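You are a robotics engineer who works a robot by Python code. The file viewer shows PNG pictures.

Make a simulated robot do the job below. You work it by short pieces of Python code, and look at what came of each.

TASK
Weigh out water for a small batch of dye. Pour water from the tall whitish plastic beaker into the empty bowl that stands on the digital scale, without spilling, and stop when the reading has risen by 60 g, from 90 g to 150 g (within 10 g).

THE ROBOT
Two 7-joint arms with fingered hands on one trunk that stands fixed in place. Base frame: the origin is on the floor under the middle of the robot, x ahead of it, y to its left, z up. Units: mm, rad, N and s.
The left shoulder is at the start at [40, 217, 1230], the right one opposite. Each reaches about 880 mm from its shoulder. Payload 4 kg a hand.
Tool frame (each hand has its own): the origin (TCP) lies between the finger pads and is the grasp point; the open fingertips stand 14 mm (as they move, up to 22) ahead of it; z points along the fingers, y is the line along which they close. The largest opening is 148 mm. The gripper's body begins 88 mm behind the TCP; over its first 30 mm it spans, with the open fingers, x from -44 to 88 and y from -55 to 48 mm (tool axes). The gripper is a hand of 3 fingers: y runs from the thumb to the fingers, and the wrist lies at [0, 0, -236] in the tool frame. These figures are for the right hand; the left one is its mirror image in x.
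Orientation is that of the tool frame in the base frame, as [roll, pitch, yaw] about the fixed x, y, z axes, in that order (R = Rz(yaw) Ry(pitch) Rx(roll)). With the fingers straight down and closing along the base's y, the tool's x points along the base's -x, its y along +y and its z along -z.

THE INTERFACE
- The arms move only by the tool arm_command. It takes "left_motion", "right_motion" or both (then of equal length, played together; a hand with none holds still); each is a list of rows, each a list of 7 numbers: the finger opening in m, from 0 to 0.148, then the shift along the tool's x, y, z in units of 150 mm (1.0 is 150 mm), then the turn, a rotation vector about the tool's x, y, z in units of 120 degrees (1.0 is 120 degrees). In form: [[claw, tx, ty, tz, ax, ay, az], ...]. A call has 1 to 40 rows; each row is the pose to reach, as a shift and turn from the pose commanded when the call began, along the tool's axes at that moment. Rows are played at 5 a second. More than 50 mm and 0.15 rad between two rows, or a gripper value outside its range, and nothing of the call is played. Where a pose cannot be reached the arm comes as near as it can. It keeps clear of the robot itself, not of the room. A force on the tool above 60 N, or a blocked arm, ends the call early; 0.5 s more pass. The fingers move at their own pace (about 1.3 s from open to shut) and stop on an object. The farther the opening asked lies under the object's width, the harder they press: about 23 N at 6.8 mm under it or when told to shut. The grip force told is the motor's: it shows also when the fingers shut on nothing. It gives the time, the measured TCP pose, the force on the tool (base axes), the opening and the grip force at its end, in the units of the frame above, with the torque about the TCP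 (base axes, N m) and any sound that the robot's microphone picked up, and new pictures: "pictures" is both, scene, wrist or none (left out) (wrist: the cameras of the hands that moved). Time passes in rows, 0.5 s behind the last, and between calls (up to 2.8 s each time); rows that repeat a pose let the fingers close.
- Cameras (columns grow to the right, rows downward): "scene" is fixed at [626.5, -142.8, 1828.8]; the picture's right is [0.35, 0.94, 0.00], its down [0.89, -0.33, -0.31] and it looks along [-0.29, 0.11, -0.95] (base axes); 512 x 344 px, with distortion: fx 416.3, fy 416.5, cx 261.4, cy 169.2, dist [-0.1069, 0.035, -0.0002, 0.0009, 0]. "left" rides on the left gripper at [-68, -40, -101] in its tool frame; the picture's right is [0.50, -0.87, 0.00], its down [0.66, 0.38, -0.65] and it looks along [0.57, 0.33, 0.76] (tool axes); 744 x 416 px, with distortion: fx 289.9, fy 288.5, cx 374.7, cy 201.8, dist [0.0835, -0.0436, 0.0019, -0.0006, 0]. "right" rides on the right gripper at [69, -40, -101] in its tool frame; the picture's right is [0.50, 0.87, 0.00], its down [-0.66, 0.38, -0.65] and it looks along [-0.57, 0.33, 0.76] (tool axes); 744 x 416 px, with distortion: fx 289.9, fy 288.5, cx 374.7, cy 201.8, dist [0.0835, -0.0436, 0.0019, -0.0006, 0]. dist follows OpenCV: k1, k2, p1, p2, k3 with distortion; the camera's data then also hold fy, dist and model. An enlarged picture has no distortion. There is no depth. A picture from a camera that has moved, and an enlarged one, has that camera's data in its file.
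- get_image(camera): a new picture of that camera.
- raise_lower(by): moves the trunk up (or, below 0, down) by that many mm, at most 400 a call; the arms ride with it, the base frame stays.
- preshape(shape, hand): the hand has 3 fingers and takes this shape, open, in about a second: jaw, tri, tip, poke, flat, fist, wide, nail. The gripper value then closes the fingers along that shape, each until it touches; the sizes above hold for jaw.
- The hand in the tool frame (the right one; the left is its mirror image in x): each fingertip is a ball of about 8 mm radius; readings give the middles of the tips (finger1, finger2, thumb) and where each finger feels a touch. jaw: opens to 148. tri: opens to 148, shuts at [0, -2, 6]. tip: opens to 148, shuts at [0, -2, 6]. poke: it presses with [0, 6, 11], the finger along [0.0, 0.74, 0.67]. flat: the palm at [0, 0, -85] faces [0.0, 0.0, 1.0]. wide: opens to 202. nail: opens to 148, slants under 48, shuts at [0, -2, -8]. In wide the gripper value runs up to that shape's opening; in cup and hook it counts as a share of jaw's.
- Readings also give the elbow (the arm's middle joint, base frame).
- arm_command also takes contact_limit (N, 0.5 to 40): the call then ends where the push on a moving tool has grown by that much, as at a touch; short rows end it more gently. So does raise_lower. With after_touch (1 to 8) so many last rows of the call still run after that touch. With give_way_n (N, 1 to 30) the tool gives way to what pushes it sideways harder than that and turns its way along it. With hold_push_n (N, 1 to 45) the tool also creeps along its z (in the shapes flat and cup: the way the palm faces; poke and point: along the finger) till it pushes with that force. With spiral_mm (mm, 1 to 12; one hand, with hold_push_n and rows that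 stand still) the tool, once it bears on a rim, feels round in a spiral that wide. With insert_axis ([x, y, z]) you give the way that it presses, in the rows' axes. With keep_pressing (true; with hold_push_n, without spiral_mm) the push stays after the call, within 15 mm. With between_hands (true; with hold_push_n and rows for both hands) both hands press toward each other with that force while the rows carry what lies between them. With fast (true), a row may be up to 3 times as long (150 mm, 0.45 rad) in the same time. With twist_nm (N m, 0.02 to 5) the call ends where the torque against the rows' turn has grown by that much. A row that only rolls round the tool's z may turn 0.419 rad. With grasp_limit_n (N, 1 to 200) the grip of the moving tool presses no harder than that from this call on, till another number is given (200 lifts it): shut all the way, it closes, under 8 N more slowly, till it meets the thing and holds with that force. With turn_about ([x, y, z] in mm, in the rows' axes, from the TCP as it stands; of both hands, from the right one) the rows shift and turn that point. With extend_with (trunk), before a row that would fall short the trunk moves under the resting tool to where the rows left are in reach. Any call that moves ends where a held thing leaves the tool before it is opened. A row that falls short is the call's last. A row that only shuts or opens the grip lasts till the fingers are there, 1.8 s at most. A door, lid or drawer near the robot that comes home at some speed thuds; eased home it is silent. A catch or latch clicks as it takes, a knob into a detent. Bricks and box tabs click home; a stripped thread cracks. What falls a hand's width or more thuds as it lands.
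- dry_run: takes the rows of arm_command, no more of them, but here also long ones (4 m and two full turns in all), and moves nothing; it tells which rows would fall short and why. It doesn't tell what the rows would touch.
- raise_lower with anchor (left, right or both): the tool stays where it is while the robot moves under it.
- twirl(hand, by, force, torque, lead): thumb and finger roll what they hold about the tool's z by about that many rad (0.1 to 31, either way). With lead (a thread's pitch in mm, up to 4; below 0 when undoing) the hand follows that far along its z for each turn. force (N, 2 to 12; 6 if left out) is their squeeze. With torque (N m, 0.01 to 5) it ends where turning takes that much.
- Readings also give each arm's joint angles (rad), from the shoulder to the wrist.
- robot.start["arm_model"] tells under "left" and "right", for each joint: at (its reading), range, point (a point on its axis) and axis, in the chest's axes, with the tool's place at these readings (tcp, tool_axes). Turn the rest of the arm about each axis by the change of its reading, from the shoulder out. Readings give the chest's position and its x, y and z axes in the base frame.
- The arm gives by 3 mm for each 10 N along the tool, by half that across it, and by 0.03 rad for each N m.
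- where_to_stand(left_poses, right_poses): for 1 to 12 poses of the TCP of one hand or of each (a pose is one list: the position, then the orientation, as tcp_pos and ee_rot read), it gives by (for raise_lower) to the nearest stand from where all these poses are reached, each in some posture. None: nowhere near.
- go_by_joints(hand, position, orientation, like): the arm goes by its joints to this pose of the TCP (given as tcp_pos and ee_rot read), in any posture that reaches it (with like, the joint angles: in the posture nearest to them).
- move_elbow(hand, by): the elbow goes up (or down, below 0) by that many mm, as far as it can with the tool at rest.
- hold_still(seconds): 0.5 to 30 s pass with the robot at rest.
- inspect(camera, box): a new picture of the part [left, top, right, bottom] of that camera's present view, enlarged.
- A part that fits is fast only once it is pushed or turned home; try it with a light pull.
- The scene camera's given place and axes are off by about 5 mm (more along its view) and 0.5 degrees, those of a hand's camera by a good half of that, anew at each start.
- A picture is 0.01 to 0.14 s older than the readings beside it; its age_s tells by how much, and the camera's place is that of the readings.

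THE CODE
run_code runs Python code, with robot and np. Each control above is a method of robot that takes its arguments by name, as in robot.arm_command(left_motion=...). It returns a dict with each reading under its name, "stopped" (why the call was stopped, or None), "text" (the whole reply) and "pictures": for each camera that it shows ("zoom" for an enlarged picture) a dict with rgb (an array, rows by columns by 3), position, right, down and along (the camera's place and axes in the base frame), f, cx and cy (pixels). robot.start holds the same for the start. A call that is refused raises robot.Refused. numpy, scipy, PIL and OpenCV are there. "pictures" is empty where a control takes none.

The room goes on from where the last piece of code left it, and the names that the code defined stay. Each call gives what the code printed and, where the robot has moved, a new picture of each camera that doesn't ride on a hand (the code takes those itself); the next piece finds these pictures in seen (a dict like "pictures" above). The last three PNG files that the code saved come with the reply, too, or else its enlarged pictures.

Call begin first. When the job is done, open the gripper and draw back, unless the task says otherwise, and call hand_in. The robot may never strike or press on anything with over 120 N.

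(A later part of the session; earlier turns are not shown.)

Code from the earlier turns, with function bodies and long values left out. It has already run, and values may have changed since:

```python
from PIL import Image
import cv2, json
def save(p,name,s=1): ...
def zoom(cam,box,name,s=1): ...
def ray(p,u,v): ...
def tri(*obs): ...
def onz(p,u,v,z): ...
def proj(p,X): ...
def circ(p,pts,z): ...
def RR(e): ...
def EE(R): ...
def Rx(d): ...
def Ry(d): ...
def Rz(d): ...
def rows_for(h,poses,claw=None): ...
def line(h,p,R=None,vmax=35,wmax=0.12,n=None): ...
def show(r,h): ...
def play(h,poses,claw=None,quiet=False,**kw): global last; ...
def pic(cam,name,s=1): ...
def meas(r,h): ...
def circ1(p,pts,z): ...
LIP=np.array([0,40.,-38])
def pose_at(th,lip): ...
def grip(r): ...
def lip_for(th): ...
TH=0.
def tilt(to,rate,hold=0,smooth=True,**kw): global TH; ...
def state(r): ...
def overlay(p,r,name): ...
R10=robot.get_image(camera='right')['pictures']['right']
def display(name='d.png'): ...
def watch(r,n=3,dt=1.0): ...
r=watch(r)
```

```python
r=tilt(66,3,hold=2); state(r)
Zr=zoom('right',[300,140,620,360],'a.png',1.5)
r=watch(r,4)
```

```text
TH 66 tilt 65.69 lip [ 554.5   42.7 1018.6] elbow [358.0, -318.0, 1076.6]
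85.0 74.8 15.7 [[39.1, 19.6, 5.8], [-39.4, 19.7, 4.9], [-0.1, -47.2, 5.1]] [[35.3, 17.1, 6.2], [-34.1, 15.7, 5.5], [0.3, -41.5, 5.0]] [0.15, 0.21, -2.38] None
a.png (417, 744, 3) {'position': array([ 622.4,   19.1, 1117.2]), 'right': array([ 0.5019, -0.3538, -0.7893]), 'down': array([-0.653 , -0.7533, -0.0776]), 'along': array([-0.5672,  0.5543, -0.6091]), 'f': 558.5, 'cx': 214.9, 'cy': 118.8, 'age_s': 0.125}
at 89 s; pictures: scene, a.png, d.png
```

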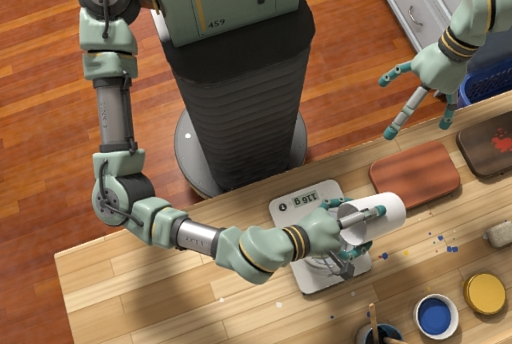

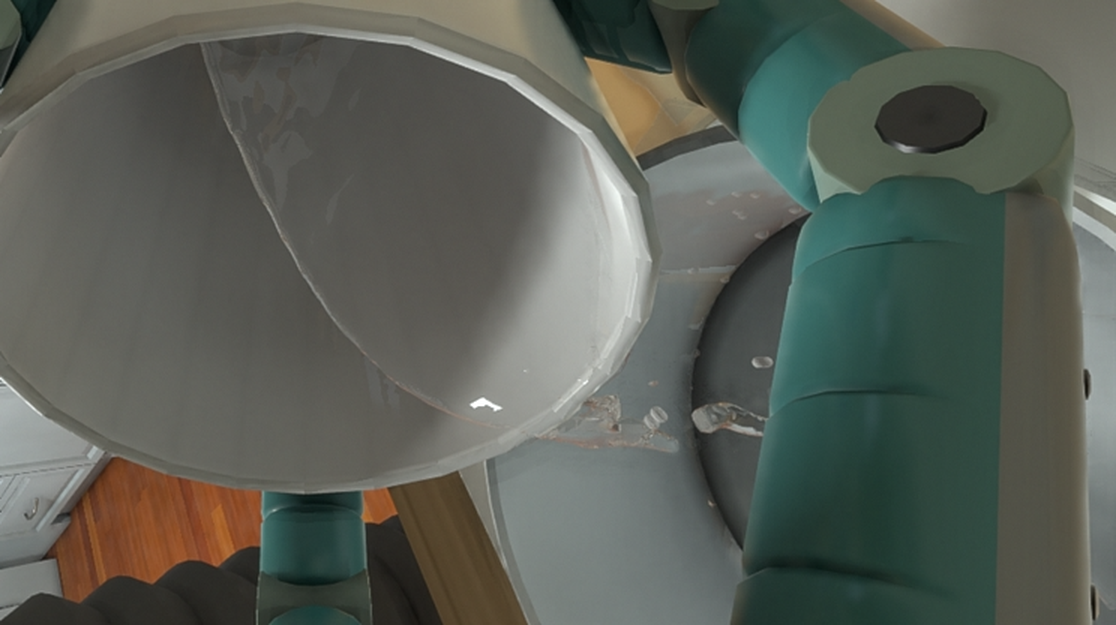

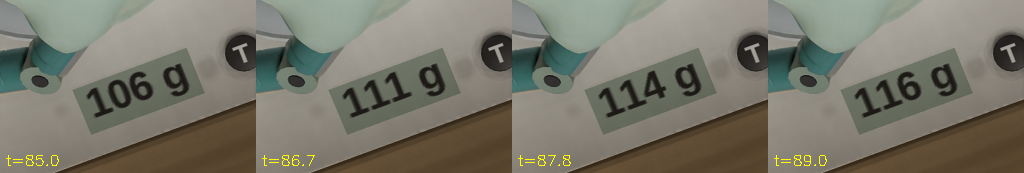

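```python
Z9=zoom('left',[330,90,490,240],'b.png',2)
Zr=zoom('right',[430,60,620,300],'a.png',2)
r=robot.hold_still(seconds=0.5); grip(r)
r=watch(r,1)
```

```text
b.png (417, 744, 3) {'position': array([ 342.4,  339. , 1170.8]), 'right': array([0.865 , 0.5019, 0.002 ]), 'down': array([ 0.2131, -0.3706,  0.904 ]), 'along': array([ 0.4544, -0.7815, -0.4276]), 'f': 808.8, 'cx': 275.1, 'cy': 310.2, 'age_s': 0.12}
a.png (417, 744, 3) {'position': array([ 622.2,   17.8, 1118.4]), 'right': array([ 0.5008, -0.3541, -0.7898]), 'down': array([-0.6527, -0.7539, -0.0757]), 'along': array([-0.5685,  0.5535, -0.6086]), 'f': 508.5, 'cx': 116.2, 'cy': 245.9, 'age_s': 0.106}
94.0 74.8 16.3 [[39.1, 19.6, 5.8], [-38.4, 20.1, 4.4], [-0.1, -47.2, 5.1]] [[34.8, 17.3, 6.2], [-35.2, 17.3, 4.4], [0.7, -42.8, 5.2]] [-0.01, -0.21, -1.45] None
at 94 s; pictures: scene, b.png, a.png, d.png
```

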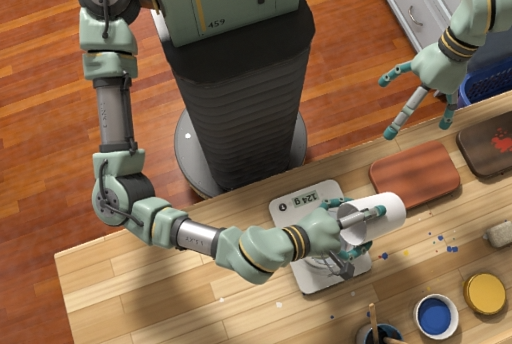

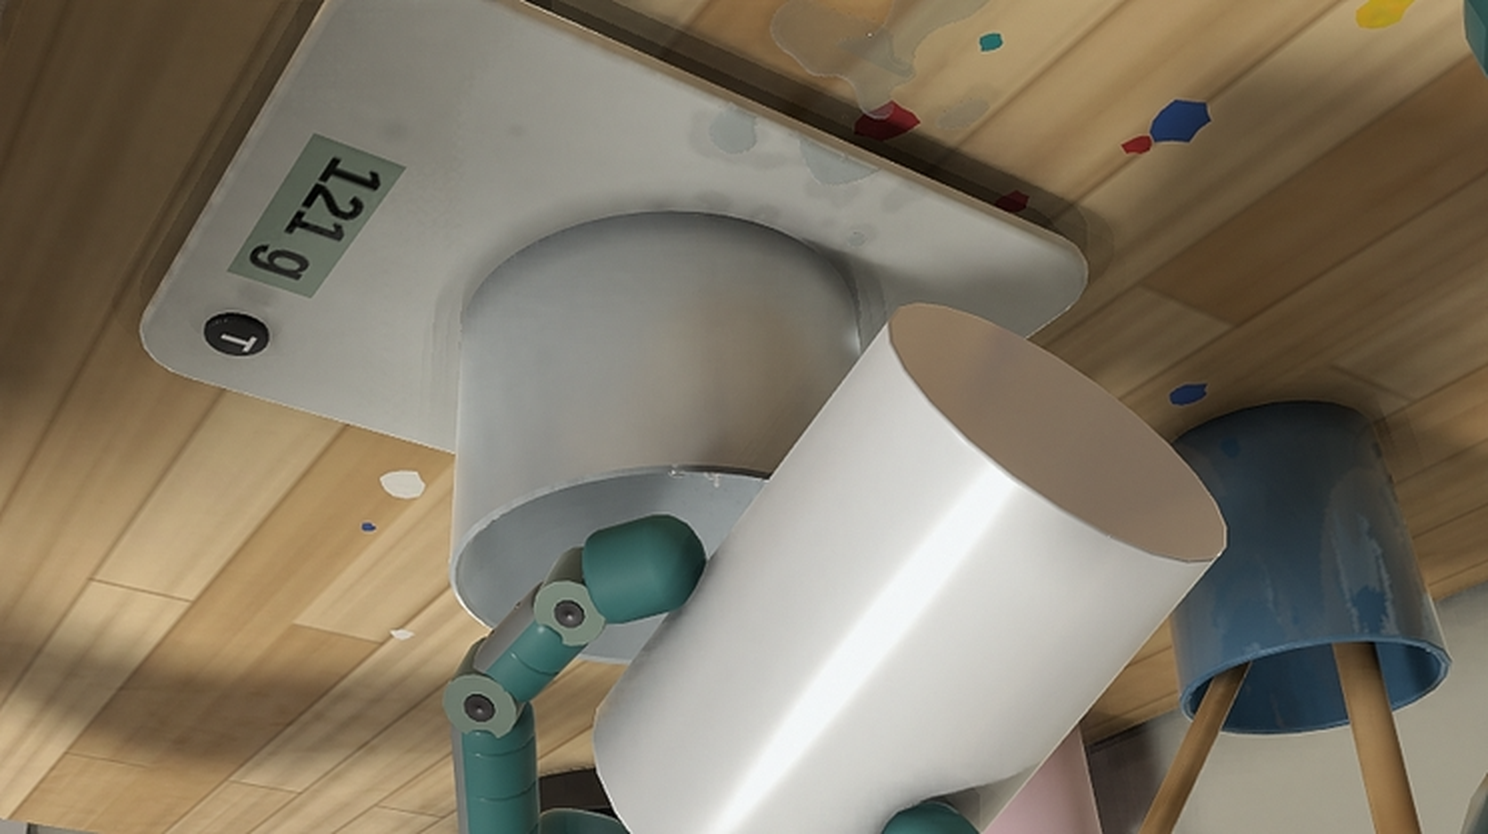

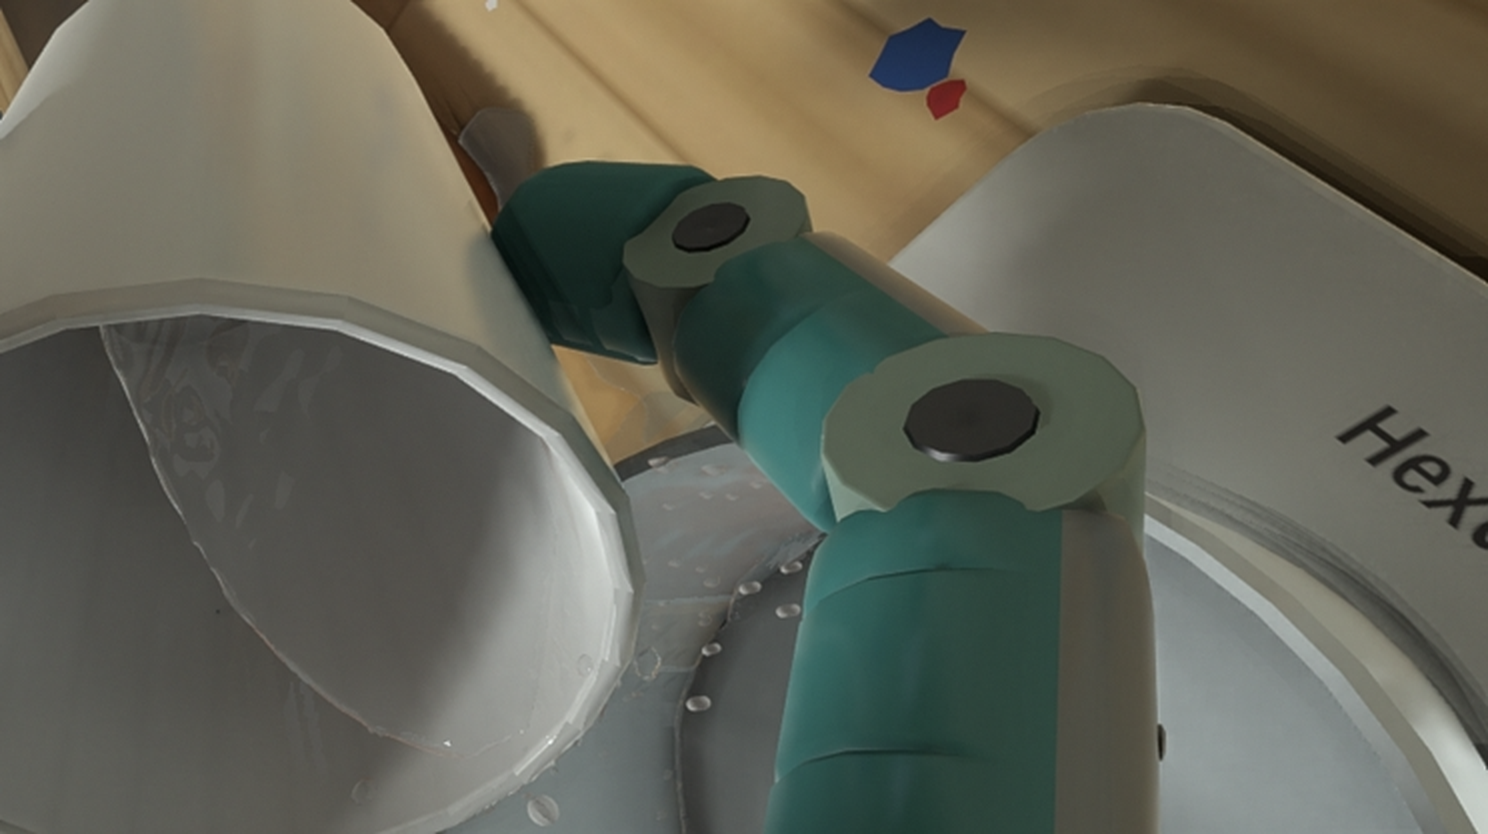

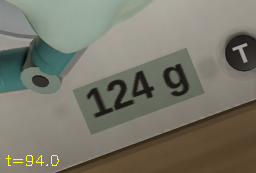

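```python
poses=[pose_at(63,(556,38,1023)),pose_at(59,(556,33,1033)),pose_at(56,(556,28,1041)),pose_at(55,(556,26,1044)),pose_at(55,(556,26,1044))]
r=play('right',poses,quiet=True); TH=55; state(r)
r=robot.hold_still(seconds=6); grip(r)
Zs=zoom('left',[350,50,500,170],'a.png',2)
Zs2=zoom('scene',[320,180,430,270],'b.png',2)
r=watch(r,1)
```

```text
TH 55 tilt 54.98 lip [ 554.8   26.9 1045.7] elbow [377.7, -324.2, 1129.3]
98.1 74.8 16.1 [[39.1, 19.6, 5.8], [-39.0, 19.7, 4.9], [-0.1, -47.2, 5.1]] [[34.7, 17.3, 5.5], [-35.0, 17.7, 4.5], [0.2, -41.4, 4.7]] None None
104.2 74.9 15.8 [[37.7, 20.2, 6.3], [-39.0, 18.6, 6.1], [-0.1, -47.2, 5.1]] [[33.6, 17.0, 6.1], [-35.2, 16.2, 5.1], [0.4, -43.1, 5.5]] [0.08, -0.07, -1.63] None
a.png (417, 744, 3) {'position': array([ 342.4,  339. , 1170.8]), 'right': array([0.865 , 0.5019, 0.002 ]), 'down': array([ 0.2131, -0.3706,  0.904 ]), 'along': array([ 0.4544, -0.7815, -0.4276]), 'f': 1020.9, 'cx': 197.5, 'cy': 528.3, 'age_s': 0.112}
b.png (346, 512, 3) {'position': array([ 626.5, -142.8, 1828.8]), 'right': array([0.3498, 0.9368, 0.    ]), 'down': array([ 0.8917, -0.3329, -0.3065]), 'along': array([-0.2871,  0.1072, -0.9519]), 'f': 1560.1, 'cx': -177.1, 'cy': -40.7, 'age_s': 0.114}
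at 104 s; pictures: scene, a.png, b.png, d.png
```

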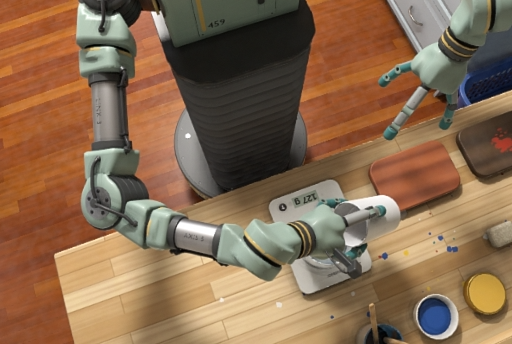

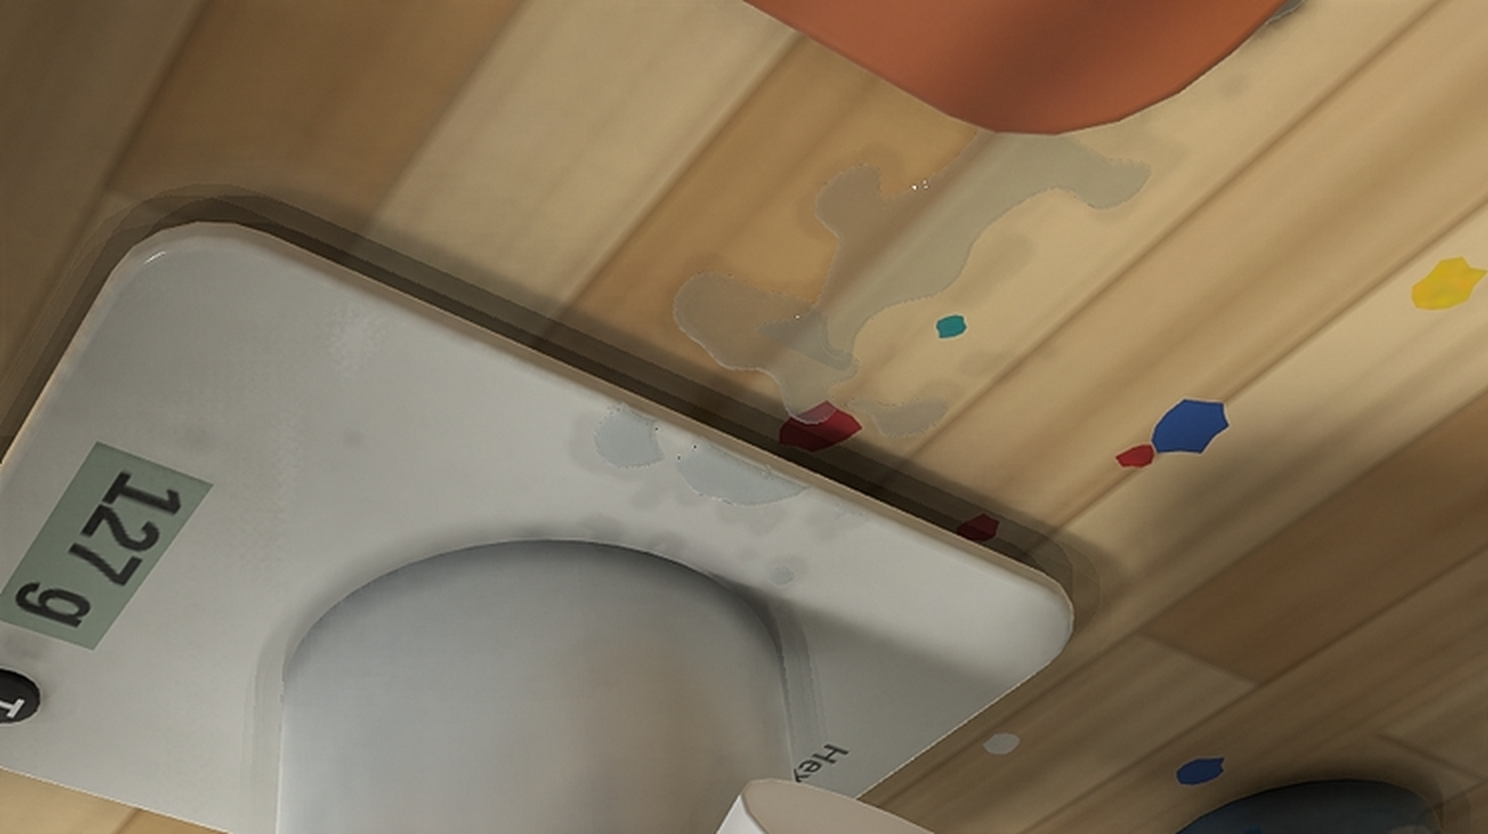

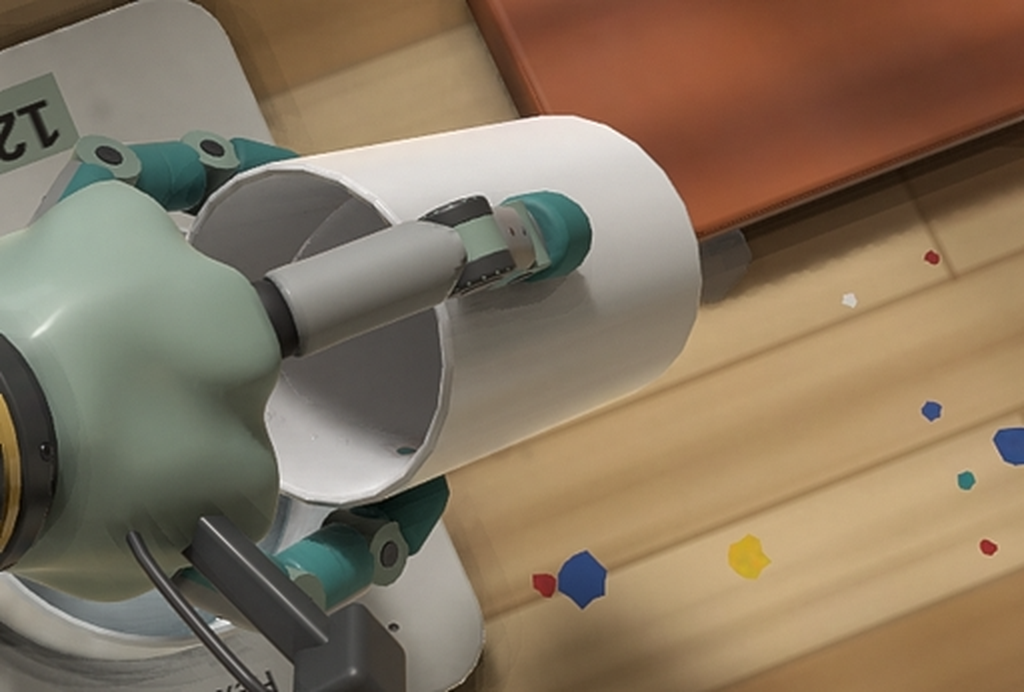

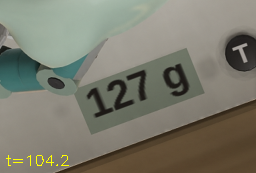

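```python
for i in range(3):
    r=robot.hold_still(seconds=25); grip(r)
poly=[(675,305),(700,272),(760,285),(812,300),(835,240),(817,205),(850,167),(878,178),(890,203),(950,165),(985,130),(1060,133),(1095,162),(1148,168),(1135,200),(1100,208),(1060,190),(1010,208),(975,250),(945,290),(880,315),(852,345),(858,372),(830,418),(790,412),(770,372),(715,360)]
Pp=np.array([onz(Zs,u/2,v/2,896)[:2] for u,v in poly]); print(Pp.min(0),Pp.max(0),cv2.contourArea(Pp.astype(np.float32)))
# stream of the picture at t=85
pz=dict(position=np.array([622.4,19.1,1117.2]),right=np.array([0.5019,-0.3538,-0.7893]),down=np.array([-0.653,-0.7533,-0.0776]),along=np.array([-0.5672,0.5543,-0.6091]),f=558.5,cx=214.9,cy=118.8)
for u,v in [(540,432),(620,437),(675,445),(600,410),(655,415),(710,417),(765,428),(762,362),(660,272),(730,268),(740,200),(695,325)]:
    o,d=ray(pz,u/1.5,v/1.5); print((u,v),(o+d*(554.5-o[0])/d[0]).round())
Zs3=zoom('left',[380,10,540,150],'a.png',2)
r=watch(r,1)
```

```text
129.4 74.8 15.8 [[39.1, 21.0, 6.0], [-38.5, 19.9, 5.3], [-0.1, -47.2, 5.1]] [[35.1, 17.8, 6.4], [-35.3, 17.0, 4.8], [0.6, -41.8, 5.1]] [-0.02, -0.03, -1.6] None
154.4 74.8 15.8 [[39.2, 20.4, 5.6], [-38.5, 19.9, 5.3], [-0.1, -47.2, 5.1]] [[34.8, 16.4, 5.8], [-35.7, 17.2, 5.4], [0.0, -42.1, 4.7]] [0.01, -0.04, -1.53] None
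179.4 74.8 15.5 [[39.2, 20.4, 5.6], [-38.5, 19.9, 5.3], [-0.1, -47.2, 5.1]] [[35.0, 16.9, 5.7], [-34.7, 16.8, 4.3], [0.2, -42.4, 4.9]] [-0.04, 0.01, -1.59] None
[520.37515848 120.1938932 ] [573.69045512 193.23393977] 1721.7573979704175
(540, 432) [ 554.   44. 1028.]
(620, 437) [ 554.   42. 1012.]
(675, 445) [ 554.   39. 1001.]
(600, 410) [ 554.   46. 1013.]
(655, 415) [ 554.   44. 1001.]
(710, 417) [554.  42. 987.]
(765, 428) [554.  39. 974.]
(762, 362) [554.  50. 959.]
(660, 272) [554.  70. 972.]
(730, 268) [554.  71. 944.]
(740, 200) [554.  92. 913.]
(695, 325) [554.  58. 973.]
a.png (417, 744, 3) {'position': array([ 342.4,  339. , 1170.8]), 'right': array([0.865 , 0.5019, 0.002 ]), 'down': array([ 0.2131, -0.3706,  0.904 ]), 'along': array([ 0.4544, -0.7815, -0.4276]), 'f': 881.5, 'cx': 118.0, 'cy': 572.3, 'age_s': 0.115}
at 179 s; pictures: scene, a.png, d.png
```

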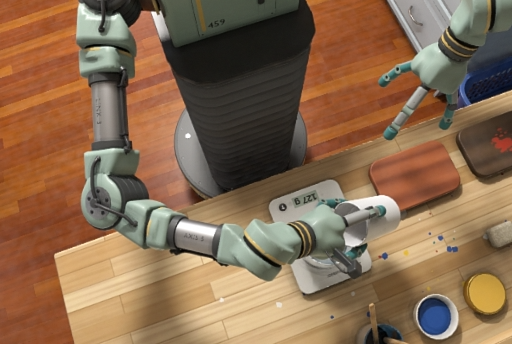

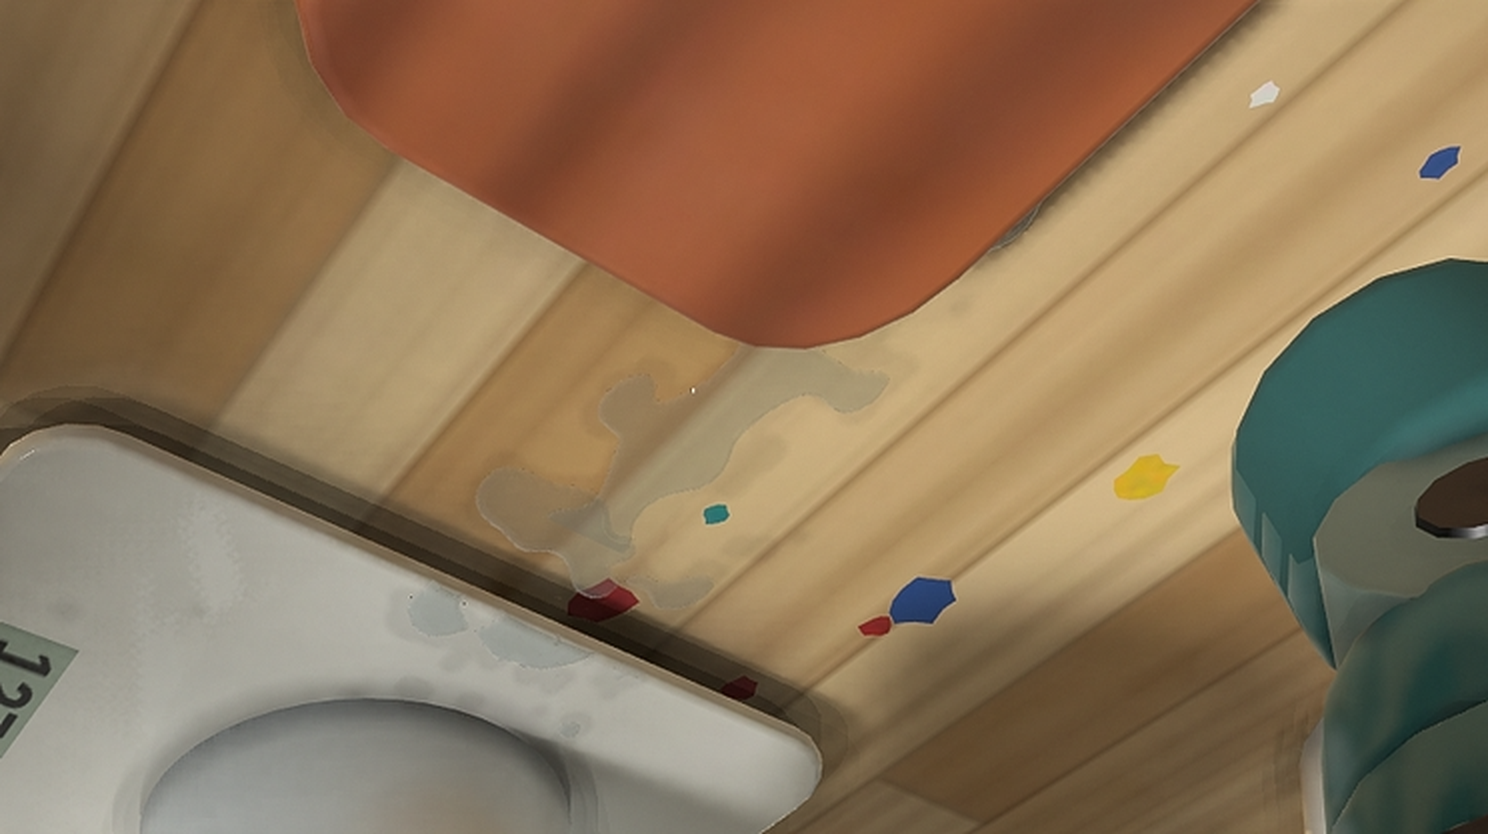

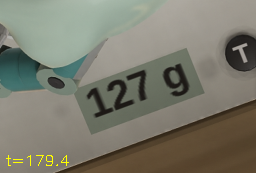

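```python
W0=np.array([0,39.,-38]); W1=np.array([0,34.,69])
def gap(p,R):
    a=p+R@W0; b=p+R@W1; return a[2]+(b[2]-a[2])*(84.3-a[1])/(b[1]-a[1])-988.5
LY=-2.; GAP=3.
def lip_for(th):
    p,R=pose_at(th,(556,LY,1020)); return np.array([556,LY,1020+GAP-gap(p,R)])
print([ (t,lip_for(t).round(1)) for t in (55,60,63,66,69)])
GAP=8.
tp=pose_at(58,lip_for(58))
r=play('right',line('right',tp[0]+[0,0,4],tp[1],n=12)+line('right',tp[0],tp[1],n=1)*3,quiet=True); TH=58
GAP=5.
r=tilt(62,2,hold=4); state(r); print('gap',gap(*meas(r,'right')))
R10=robot.get_image(camera='right')['pictures']['right']; overlay(R10,r,'a.png')
Zl0=zoom('left',[330,70,500,230],'b.png',2)
r=watch(r,1)
```

```text
[(55, array([ 556. ,   -2. , 1044.9])), (60, array([ 556.,   -2., 1035.])), (63, array([ 556. ,   -2. , 1029.4])), (66, array([ 556. ,   -2. , 1024.1])), (69, array([ 556.,   -2., 1019.]))]
TH 62 tilt 61.97 lip [ 554.9   -2.4 1034.6] elbow [358.2, -348.7, 1099.0]
186.4 74.8 16.1 [[39.2, 20.4, 5.6], [-38.5, 19.9, 5.3], [-0.1, -47.2, 5.1]] [[35.3, 17.7, 6.4], [-35.1, 16.8, 4.6], [0.4, -41.1, 5.5]] [0.05, -0.3, -1.44] None
gap 6.153183083080762
b.png (417, 744, 3) {'position': array([ 342.4,  339. , 1170.8]), 'right': array([0.865 , 0.5019, 0.0019]), 'down': array([ 0.2131, -0.3706,  0.904 ]), 'along': array([ 0.4544, -0.7815, -0.4276]), 'f': 760.2, 'cx': 268.4, 'cy': 342.6, 'age_s': 0.121}
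at 186 s; pictures: scene, a.png, b.png, d.png
```

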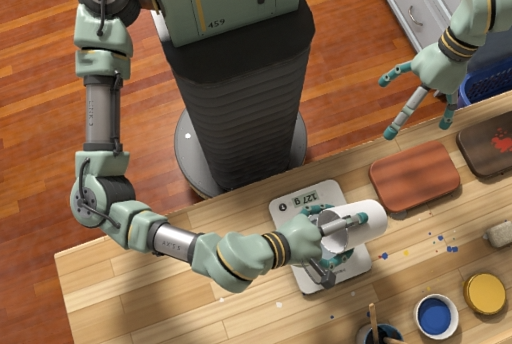

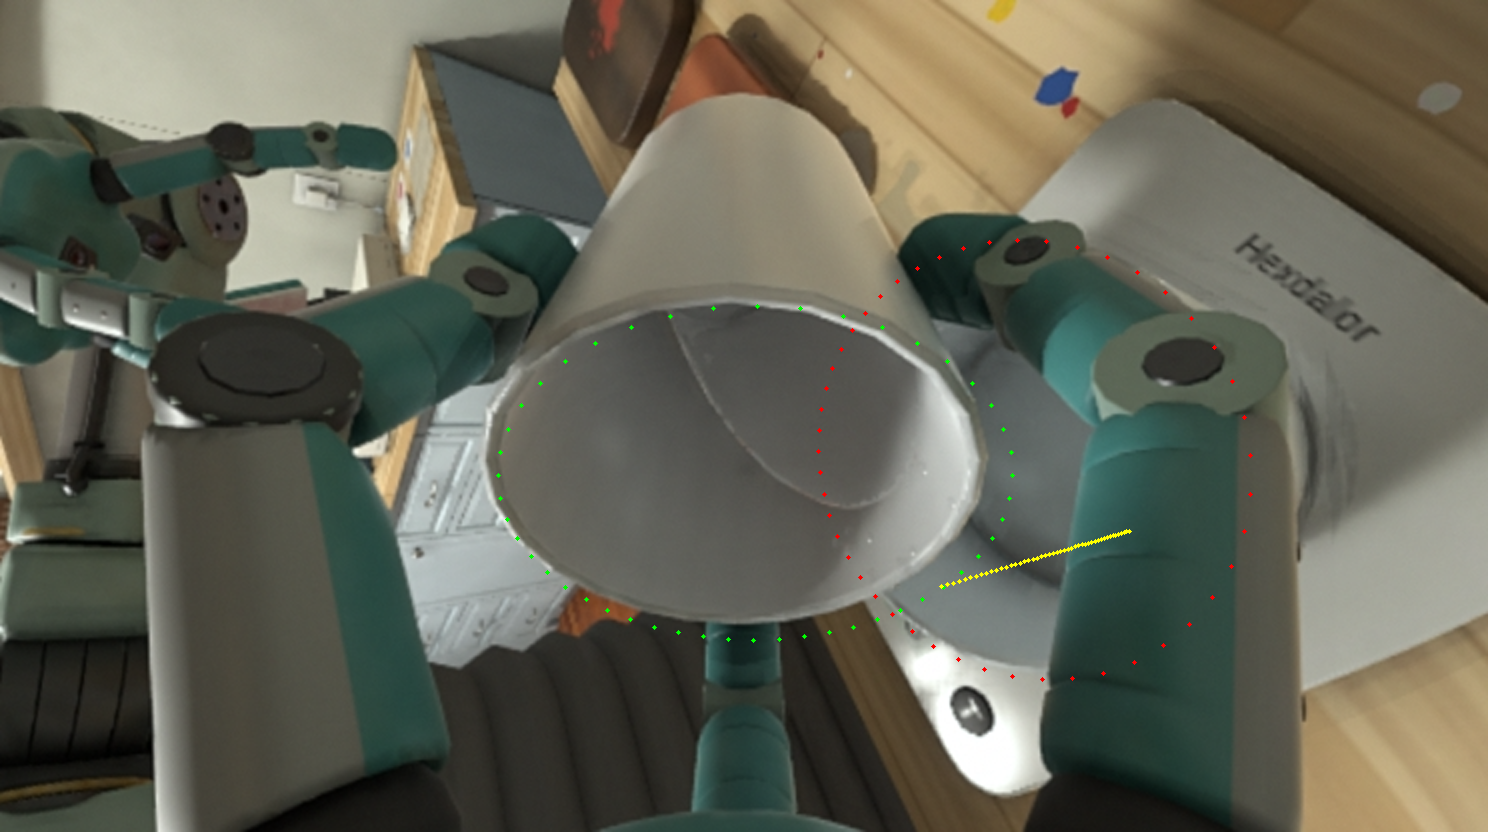

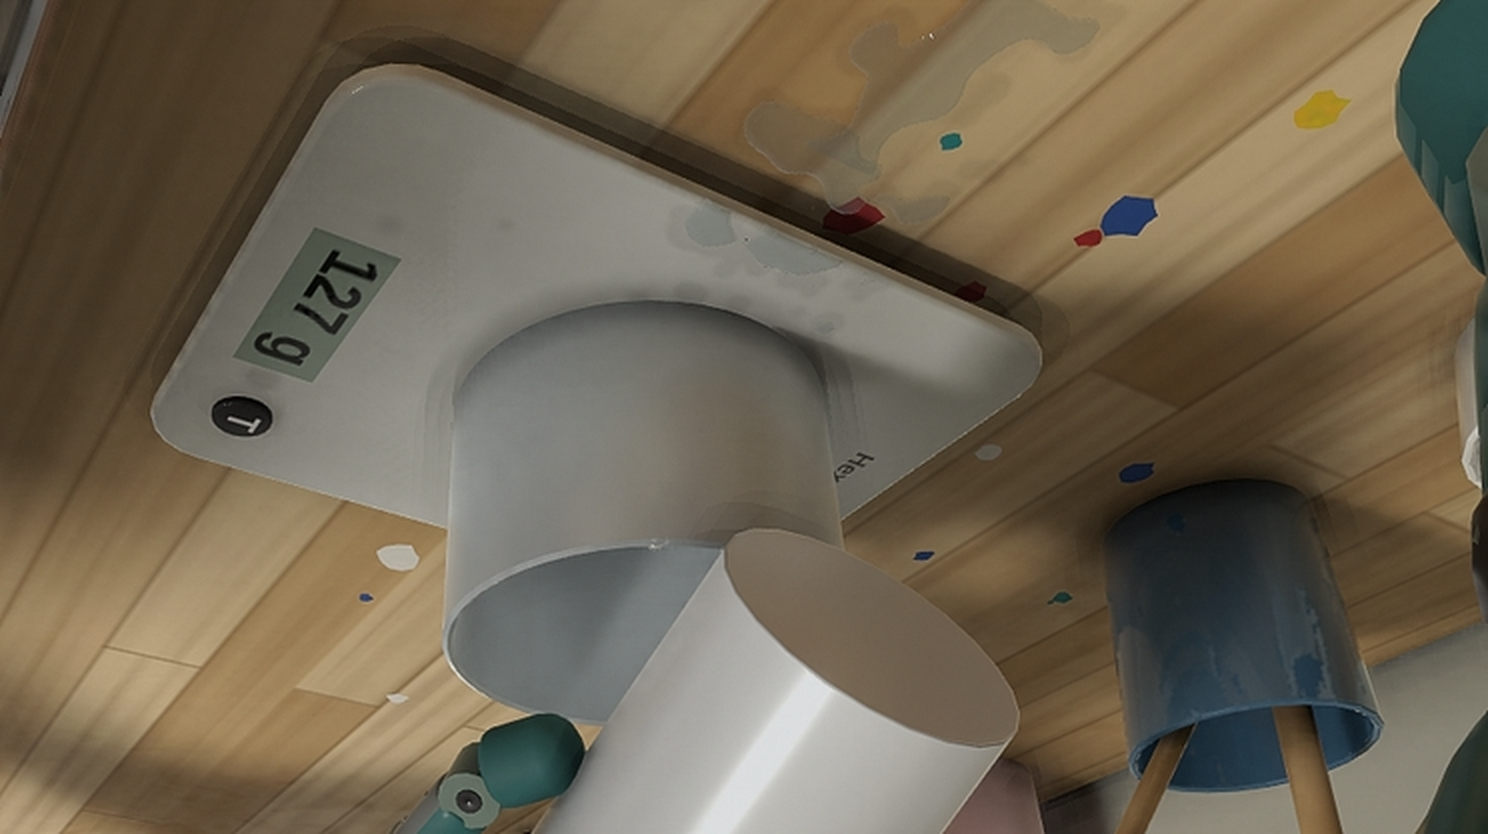

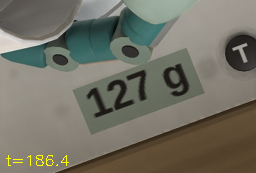

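```python
GAP=2.8
def snap(r):
    a=robot.inspect(camera='left',box=[335,70,495,215])['pictures']['zoom']['rgb']
    b=robot.inspect(camera='right',box=[400,170,560,340])['pictures']['zoom']['rgb']
    im=np.ascontiguousarray(np.hstack([a[:,20:620],b[:,150:600]]))
    cv2.putText(im,'t=%.1f th=%.1f'%(r['t'],TH),(5,405),cv2.FONT_HERSHEY_SIMPLEX,.7,(255,255,0),2); return im
def steps(ths,rate=0.5):
    ims=[]
    for t in ths:
        r=tilt(t,rate,smooth=False); ims.append(snap(r)); p,R=meas(r,'right'); print(r['t'],t,round(np.degrees(np.arccos(-R[2,2])),2),(p+R@LIP).round(1),round(gap(p,R),1),r['stopped'])
    for k,nm in enumerate(['a.png','b.png','c.png']):
        if ims[2*k:2*k+2]: Image.fromarray(np.vstack(ims[2*k:2*k+2])).save(nm)
    return r
r=tilt(64,1.5,hold=2)
r=steps([64.5,65,65.4,65.8])
```

```text
190.1 64.5 64.09 [ 555.1   -2.9 1028.4] 3.6 None
191.6 65 64.84 [ 553.8   -2.9 1027.1] 3.5 None
193.2 65.4 65.24 [ 5.5550e+02 -9.0000e-01  1.0269e+03] 4.9 None
194.2 65.8 65.58 [ 554.3   -2.6 1025.5] 3.4 None
at 194 s; pictures: scene, a.png, b.png
```

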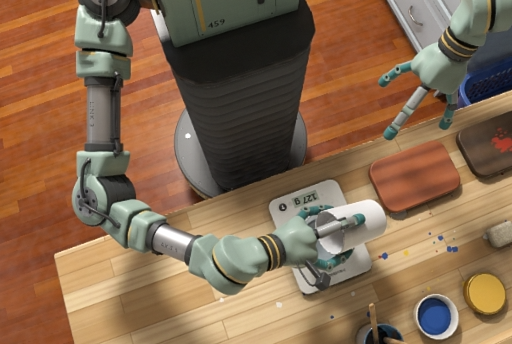

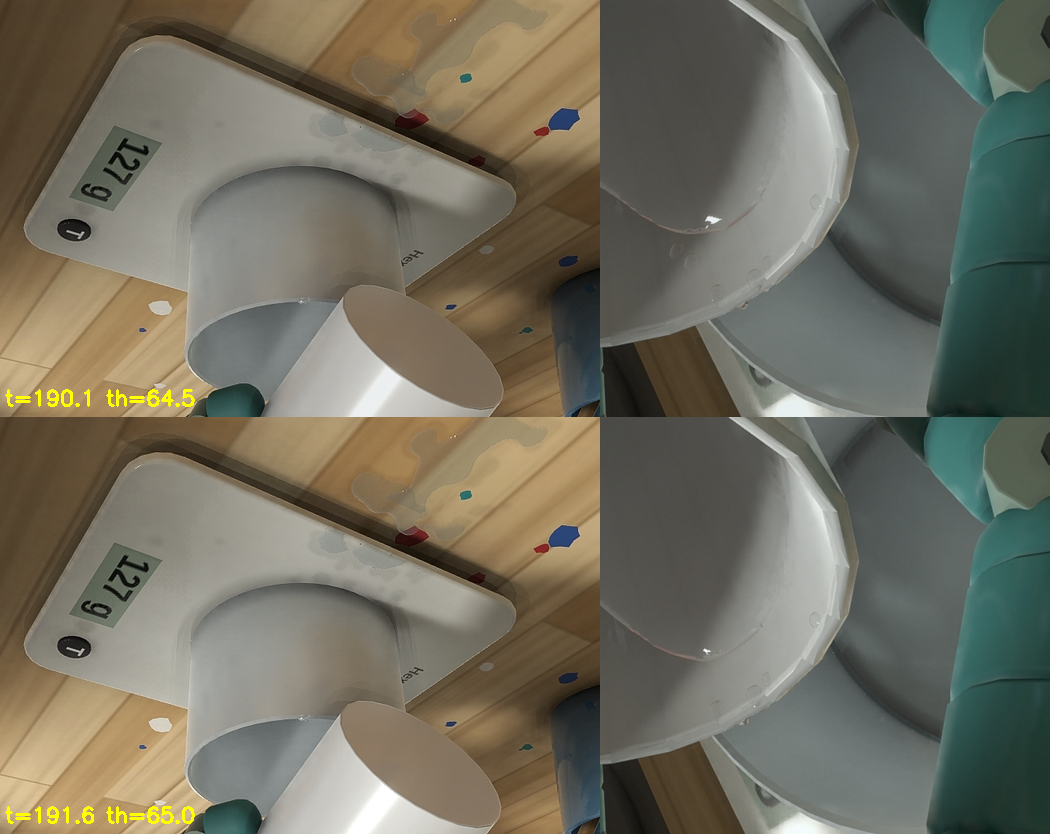

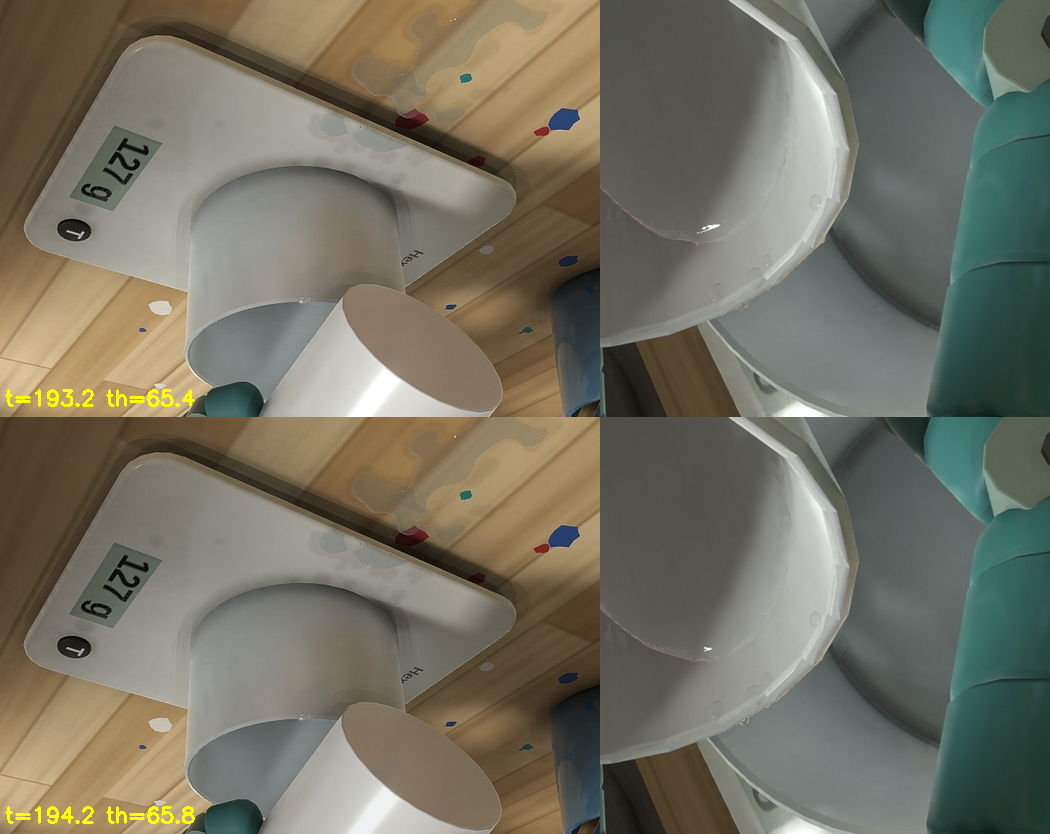

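```python
r=steps([66.3,66.8,67.3,67.8])
```

```text
196.2 66.3 65.98 [ 556.1   -2.6 1024.5] 3.2 None
197.7 66.8 66.5 [ 555.6   -1.4 1024.1] 4.0 None
199.1 67.3 67.07 [ 555.7   -2.1 1022.6] 3.3 None
200.4 67.8 67.53 [ 553.3   -2.  1023.5] 5.0 None
at 201 s; pictures: scene, a.png, b.png
```

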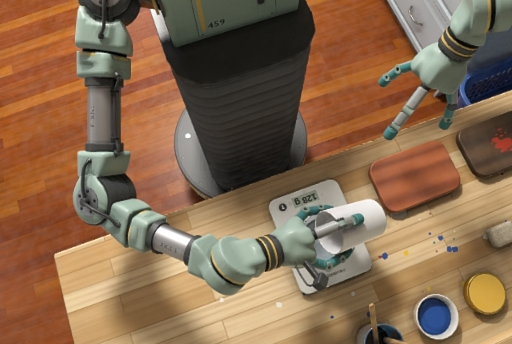

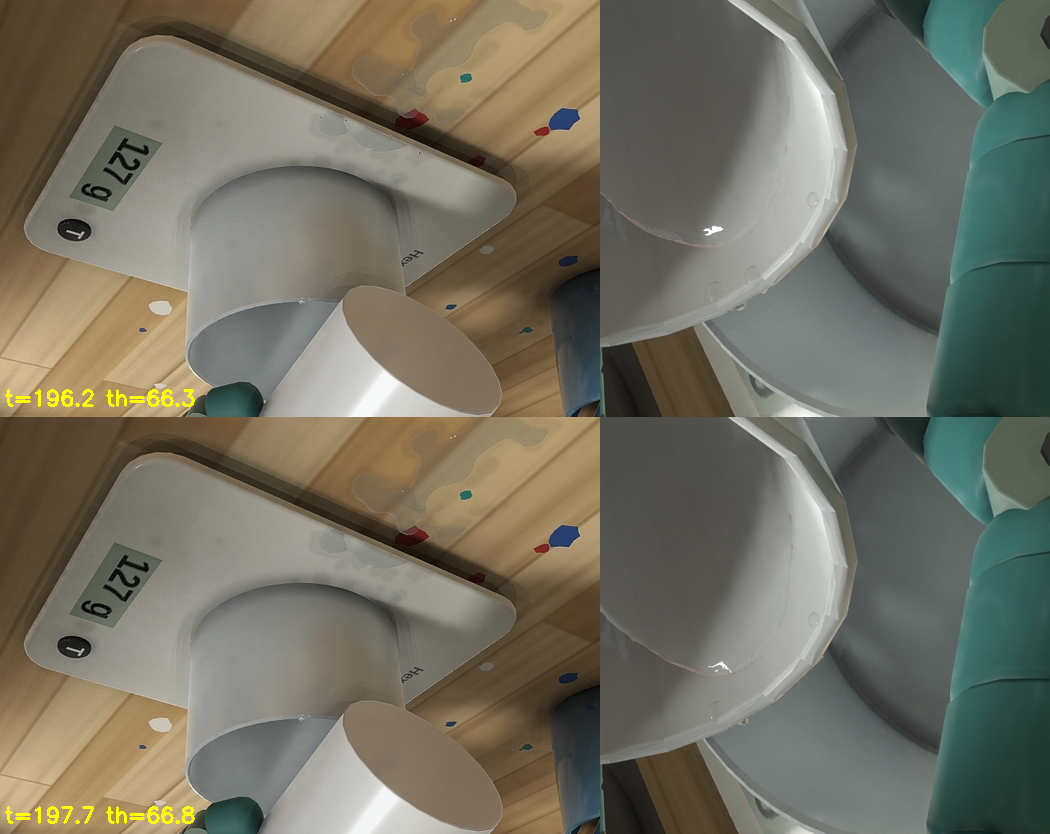

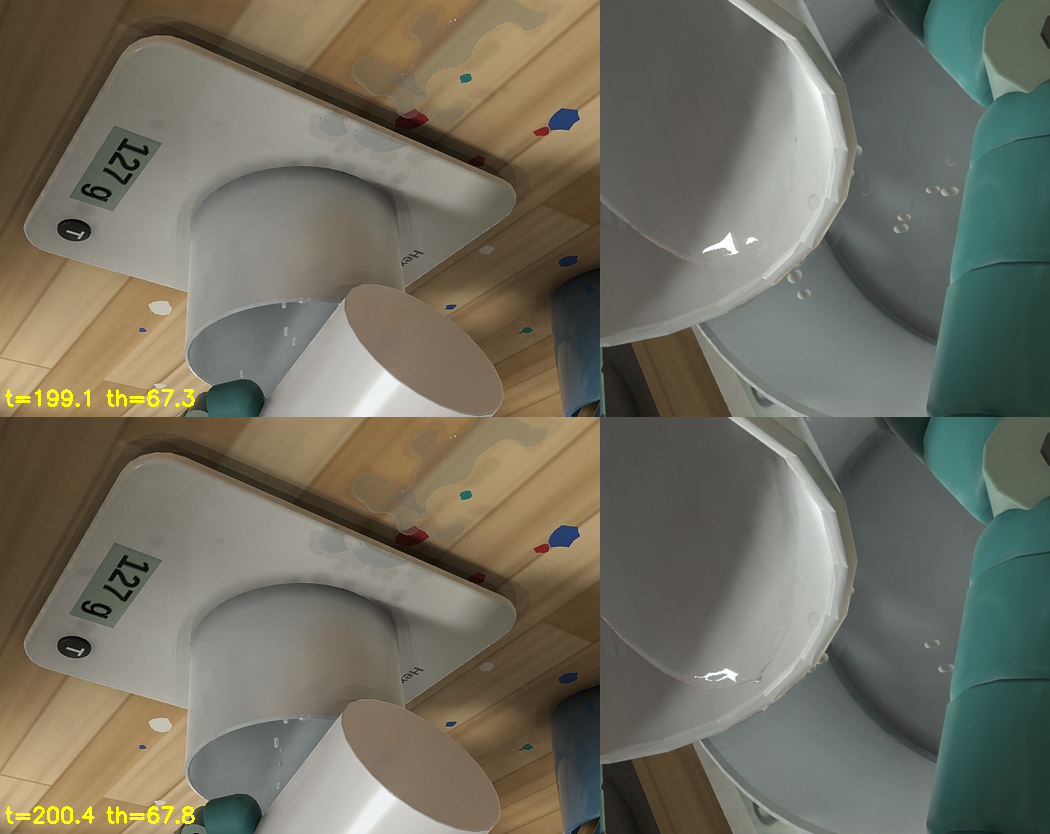

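```python
r=steps([68.0,68.2,68.4,68.6],rate=0.25)
```

```text
204.9 68.0 67.99 [ 555.5   -1.2 1022.8] 5.3 None
206.3 68.2 67.99 [ 555.4   -1.5 1022.3] 4.7 None
207.6 68.4 68.22 [ 5.5590e+02 -4.0000e-01  1.0207e+03] 3.9 None
208.7 68.6 68.5 [ 5.5550e+02 -7.0000e-01  1.0208e+03] 4.4 None
at 209 s; pictures: scene, a.png, b.png
```

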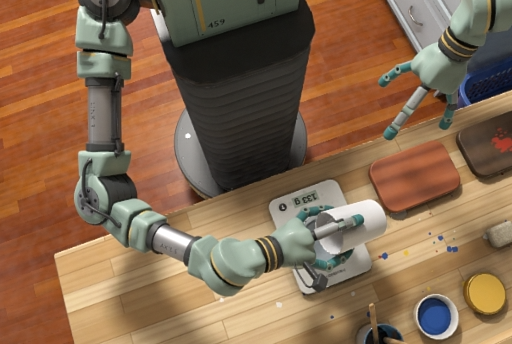

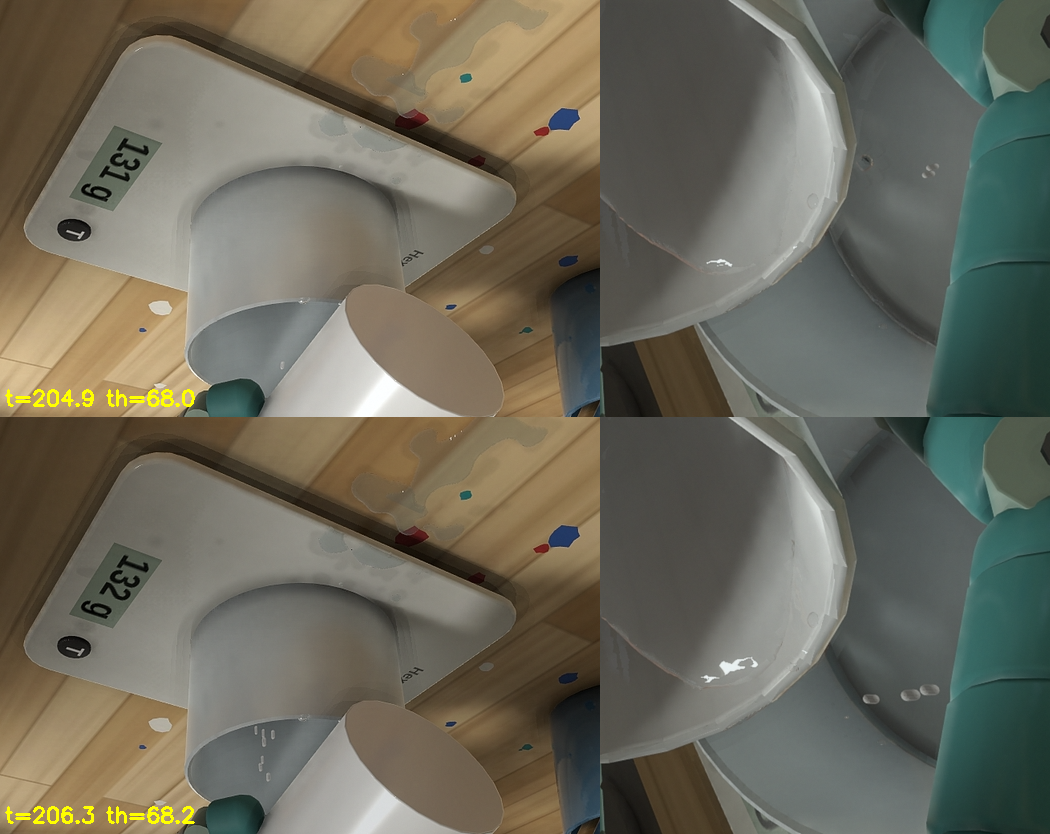

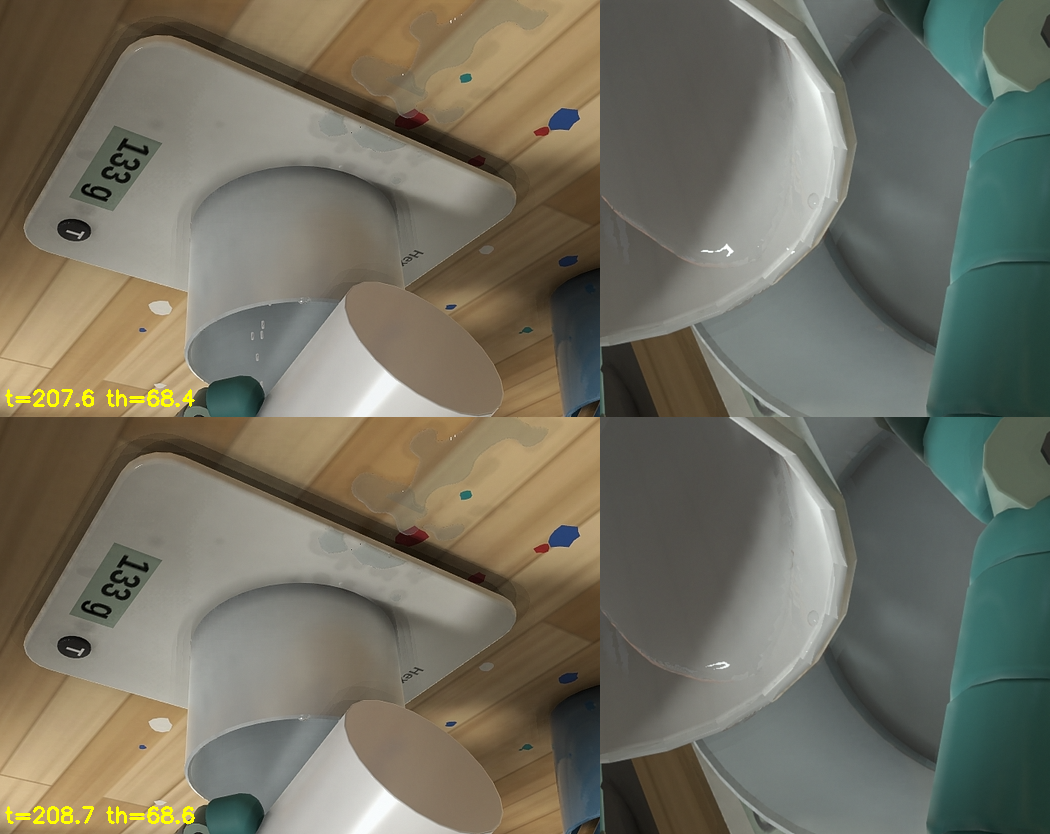

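```python
r=steps([68.8,69.0,69.2,69.4,69.6,69.8],rate=0.25)
```

```text
210.6 68.8 68.85 [ 555.4   -1.7 1019.4] 3.2 None
211.9 69.0 68.85 [5.5460e+02 3.0000e-01 1.0202e+03] 4.7 None
213.2 69.2 68.96 [ 555.5   -1.8 1018.5] 2.5 None
214.8 69.4 68.96 [ 554.7   -1.9 1019.7] 3.6 None
215.8 69.6 69.3 [ 556.7   -1.6 1016.7] 1.3 None
217.5 69.8 69.88 [ 556.1   -2.  1018.3] 3.7 None
at 218 s; pictures: scene, a.png, b.png, c.png
```

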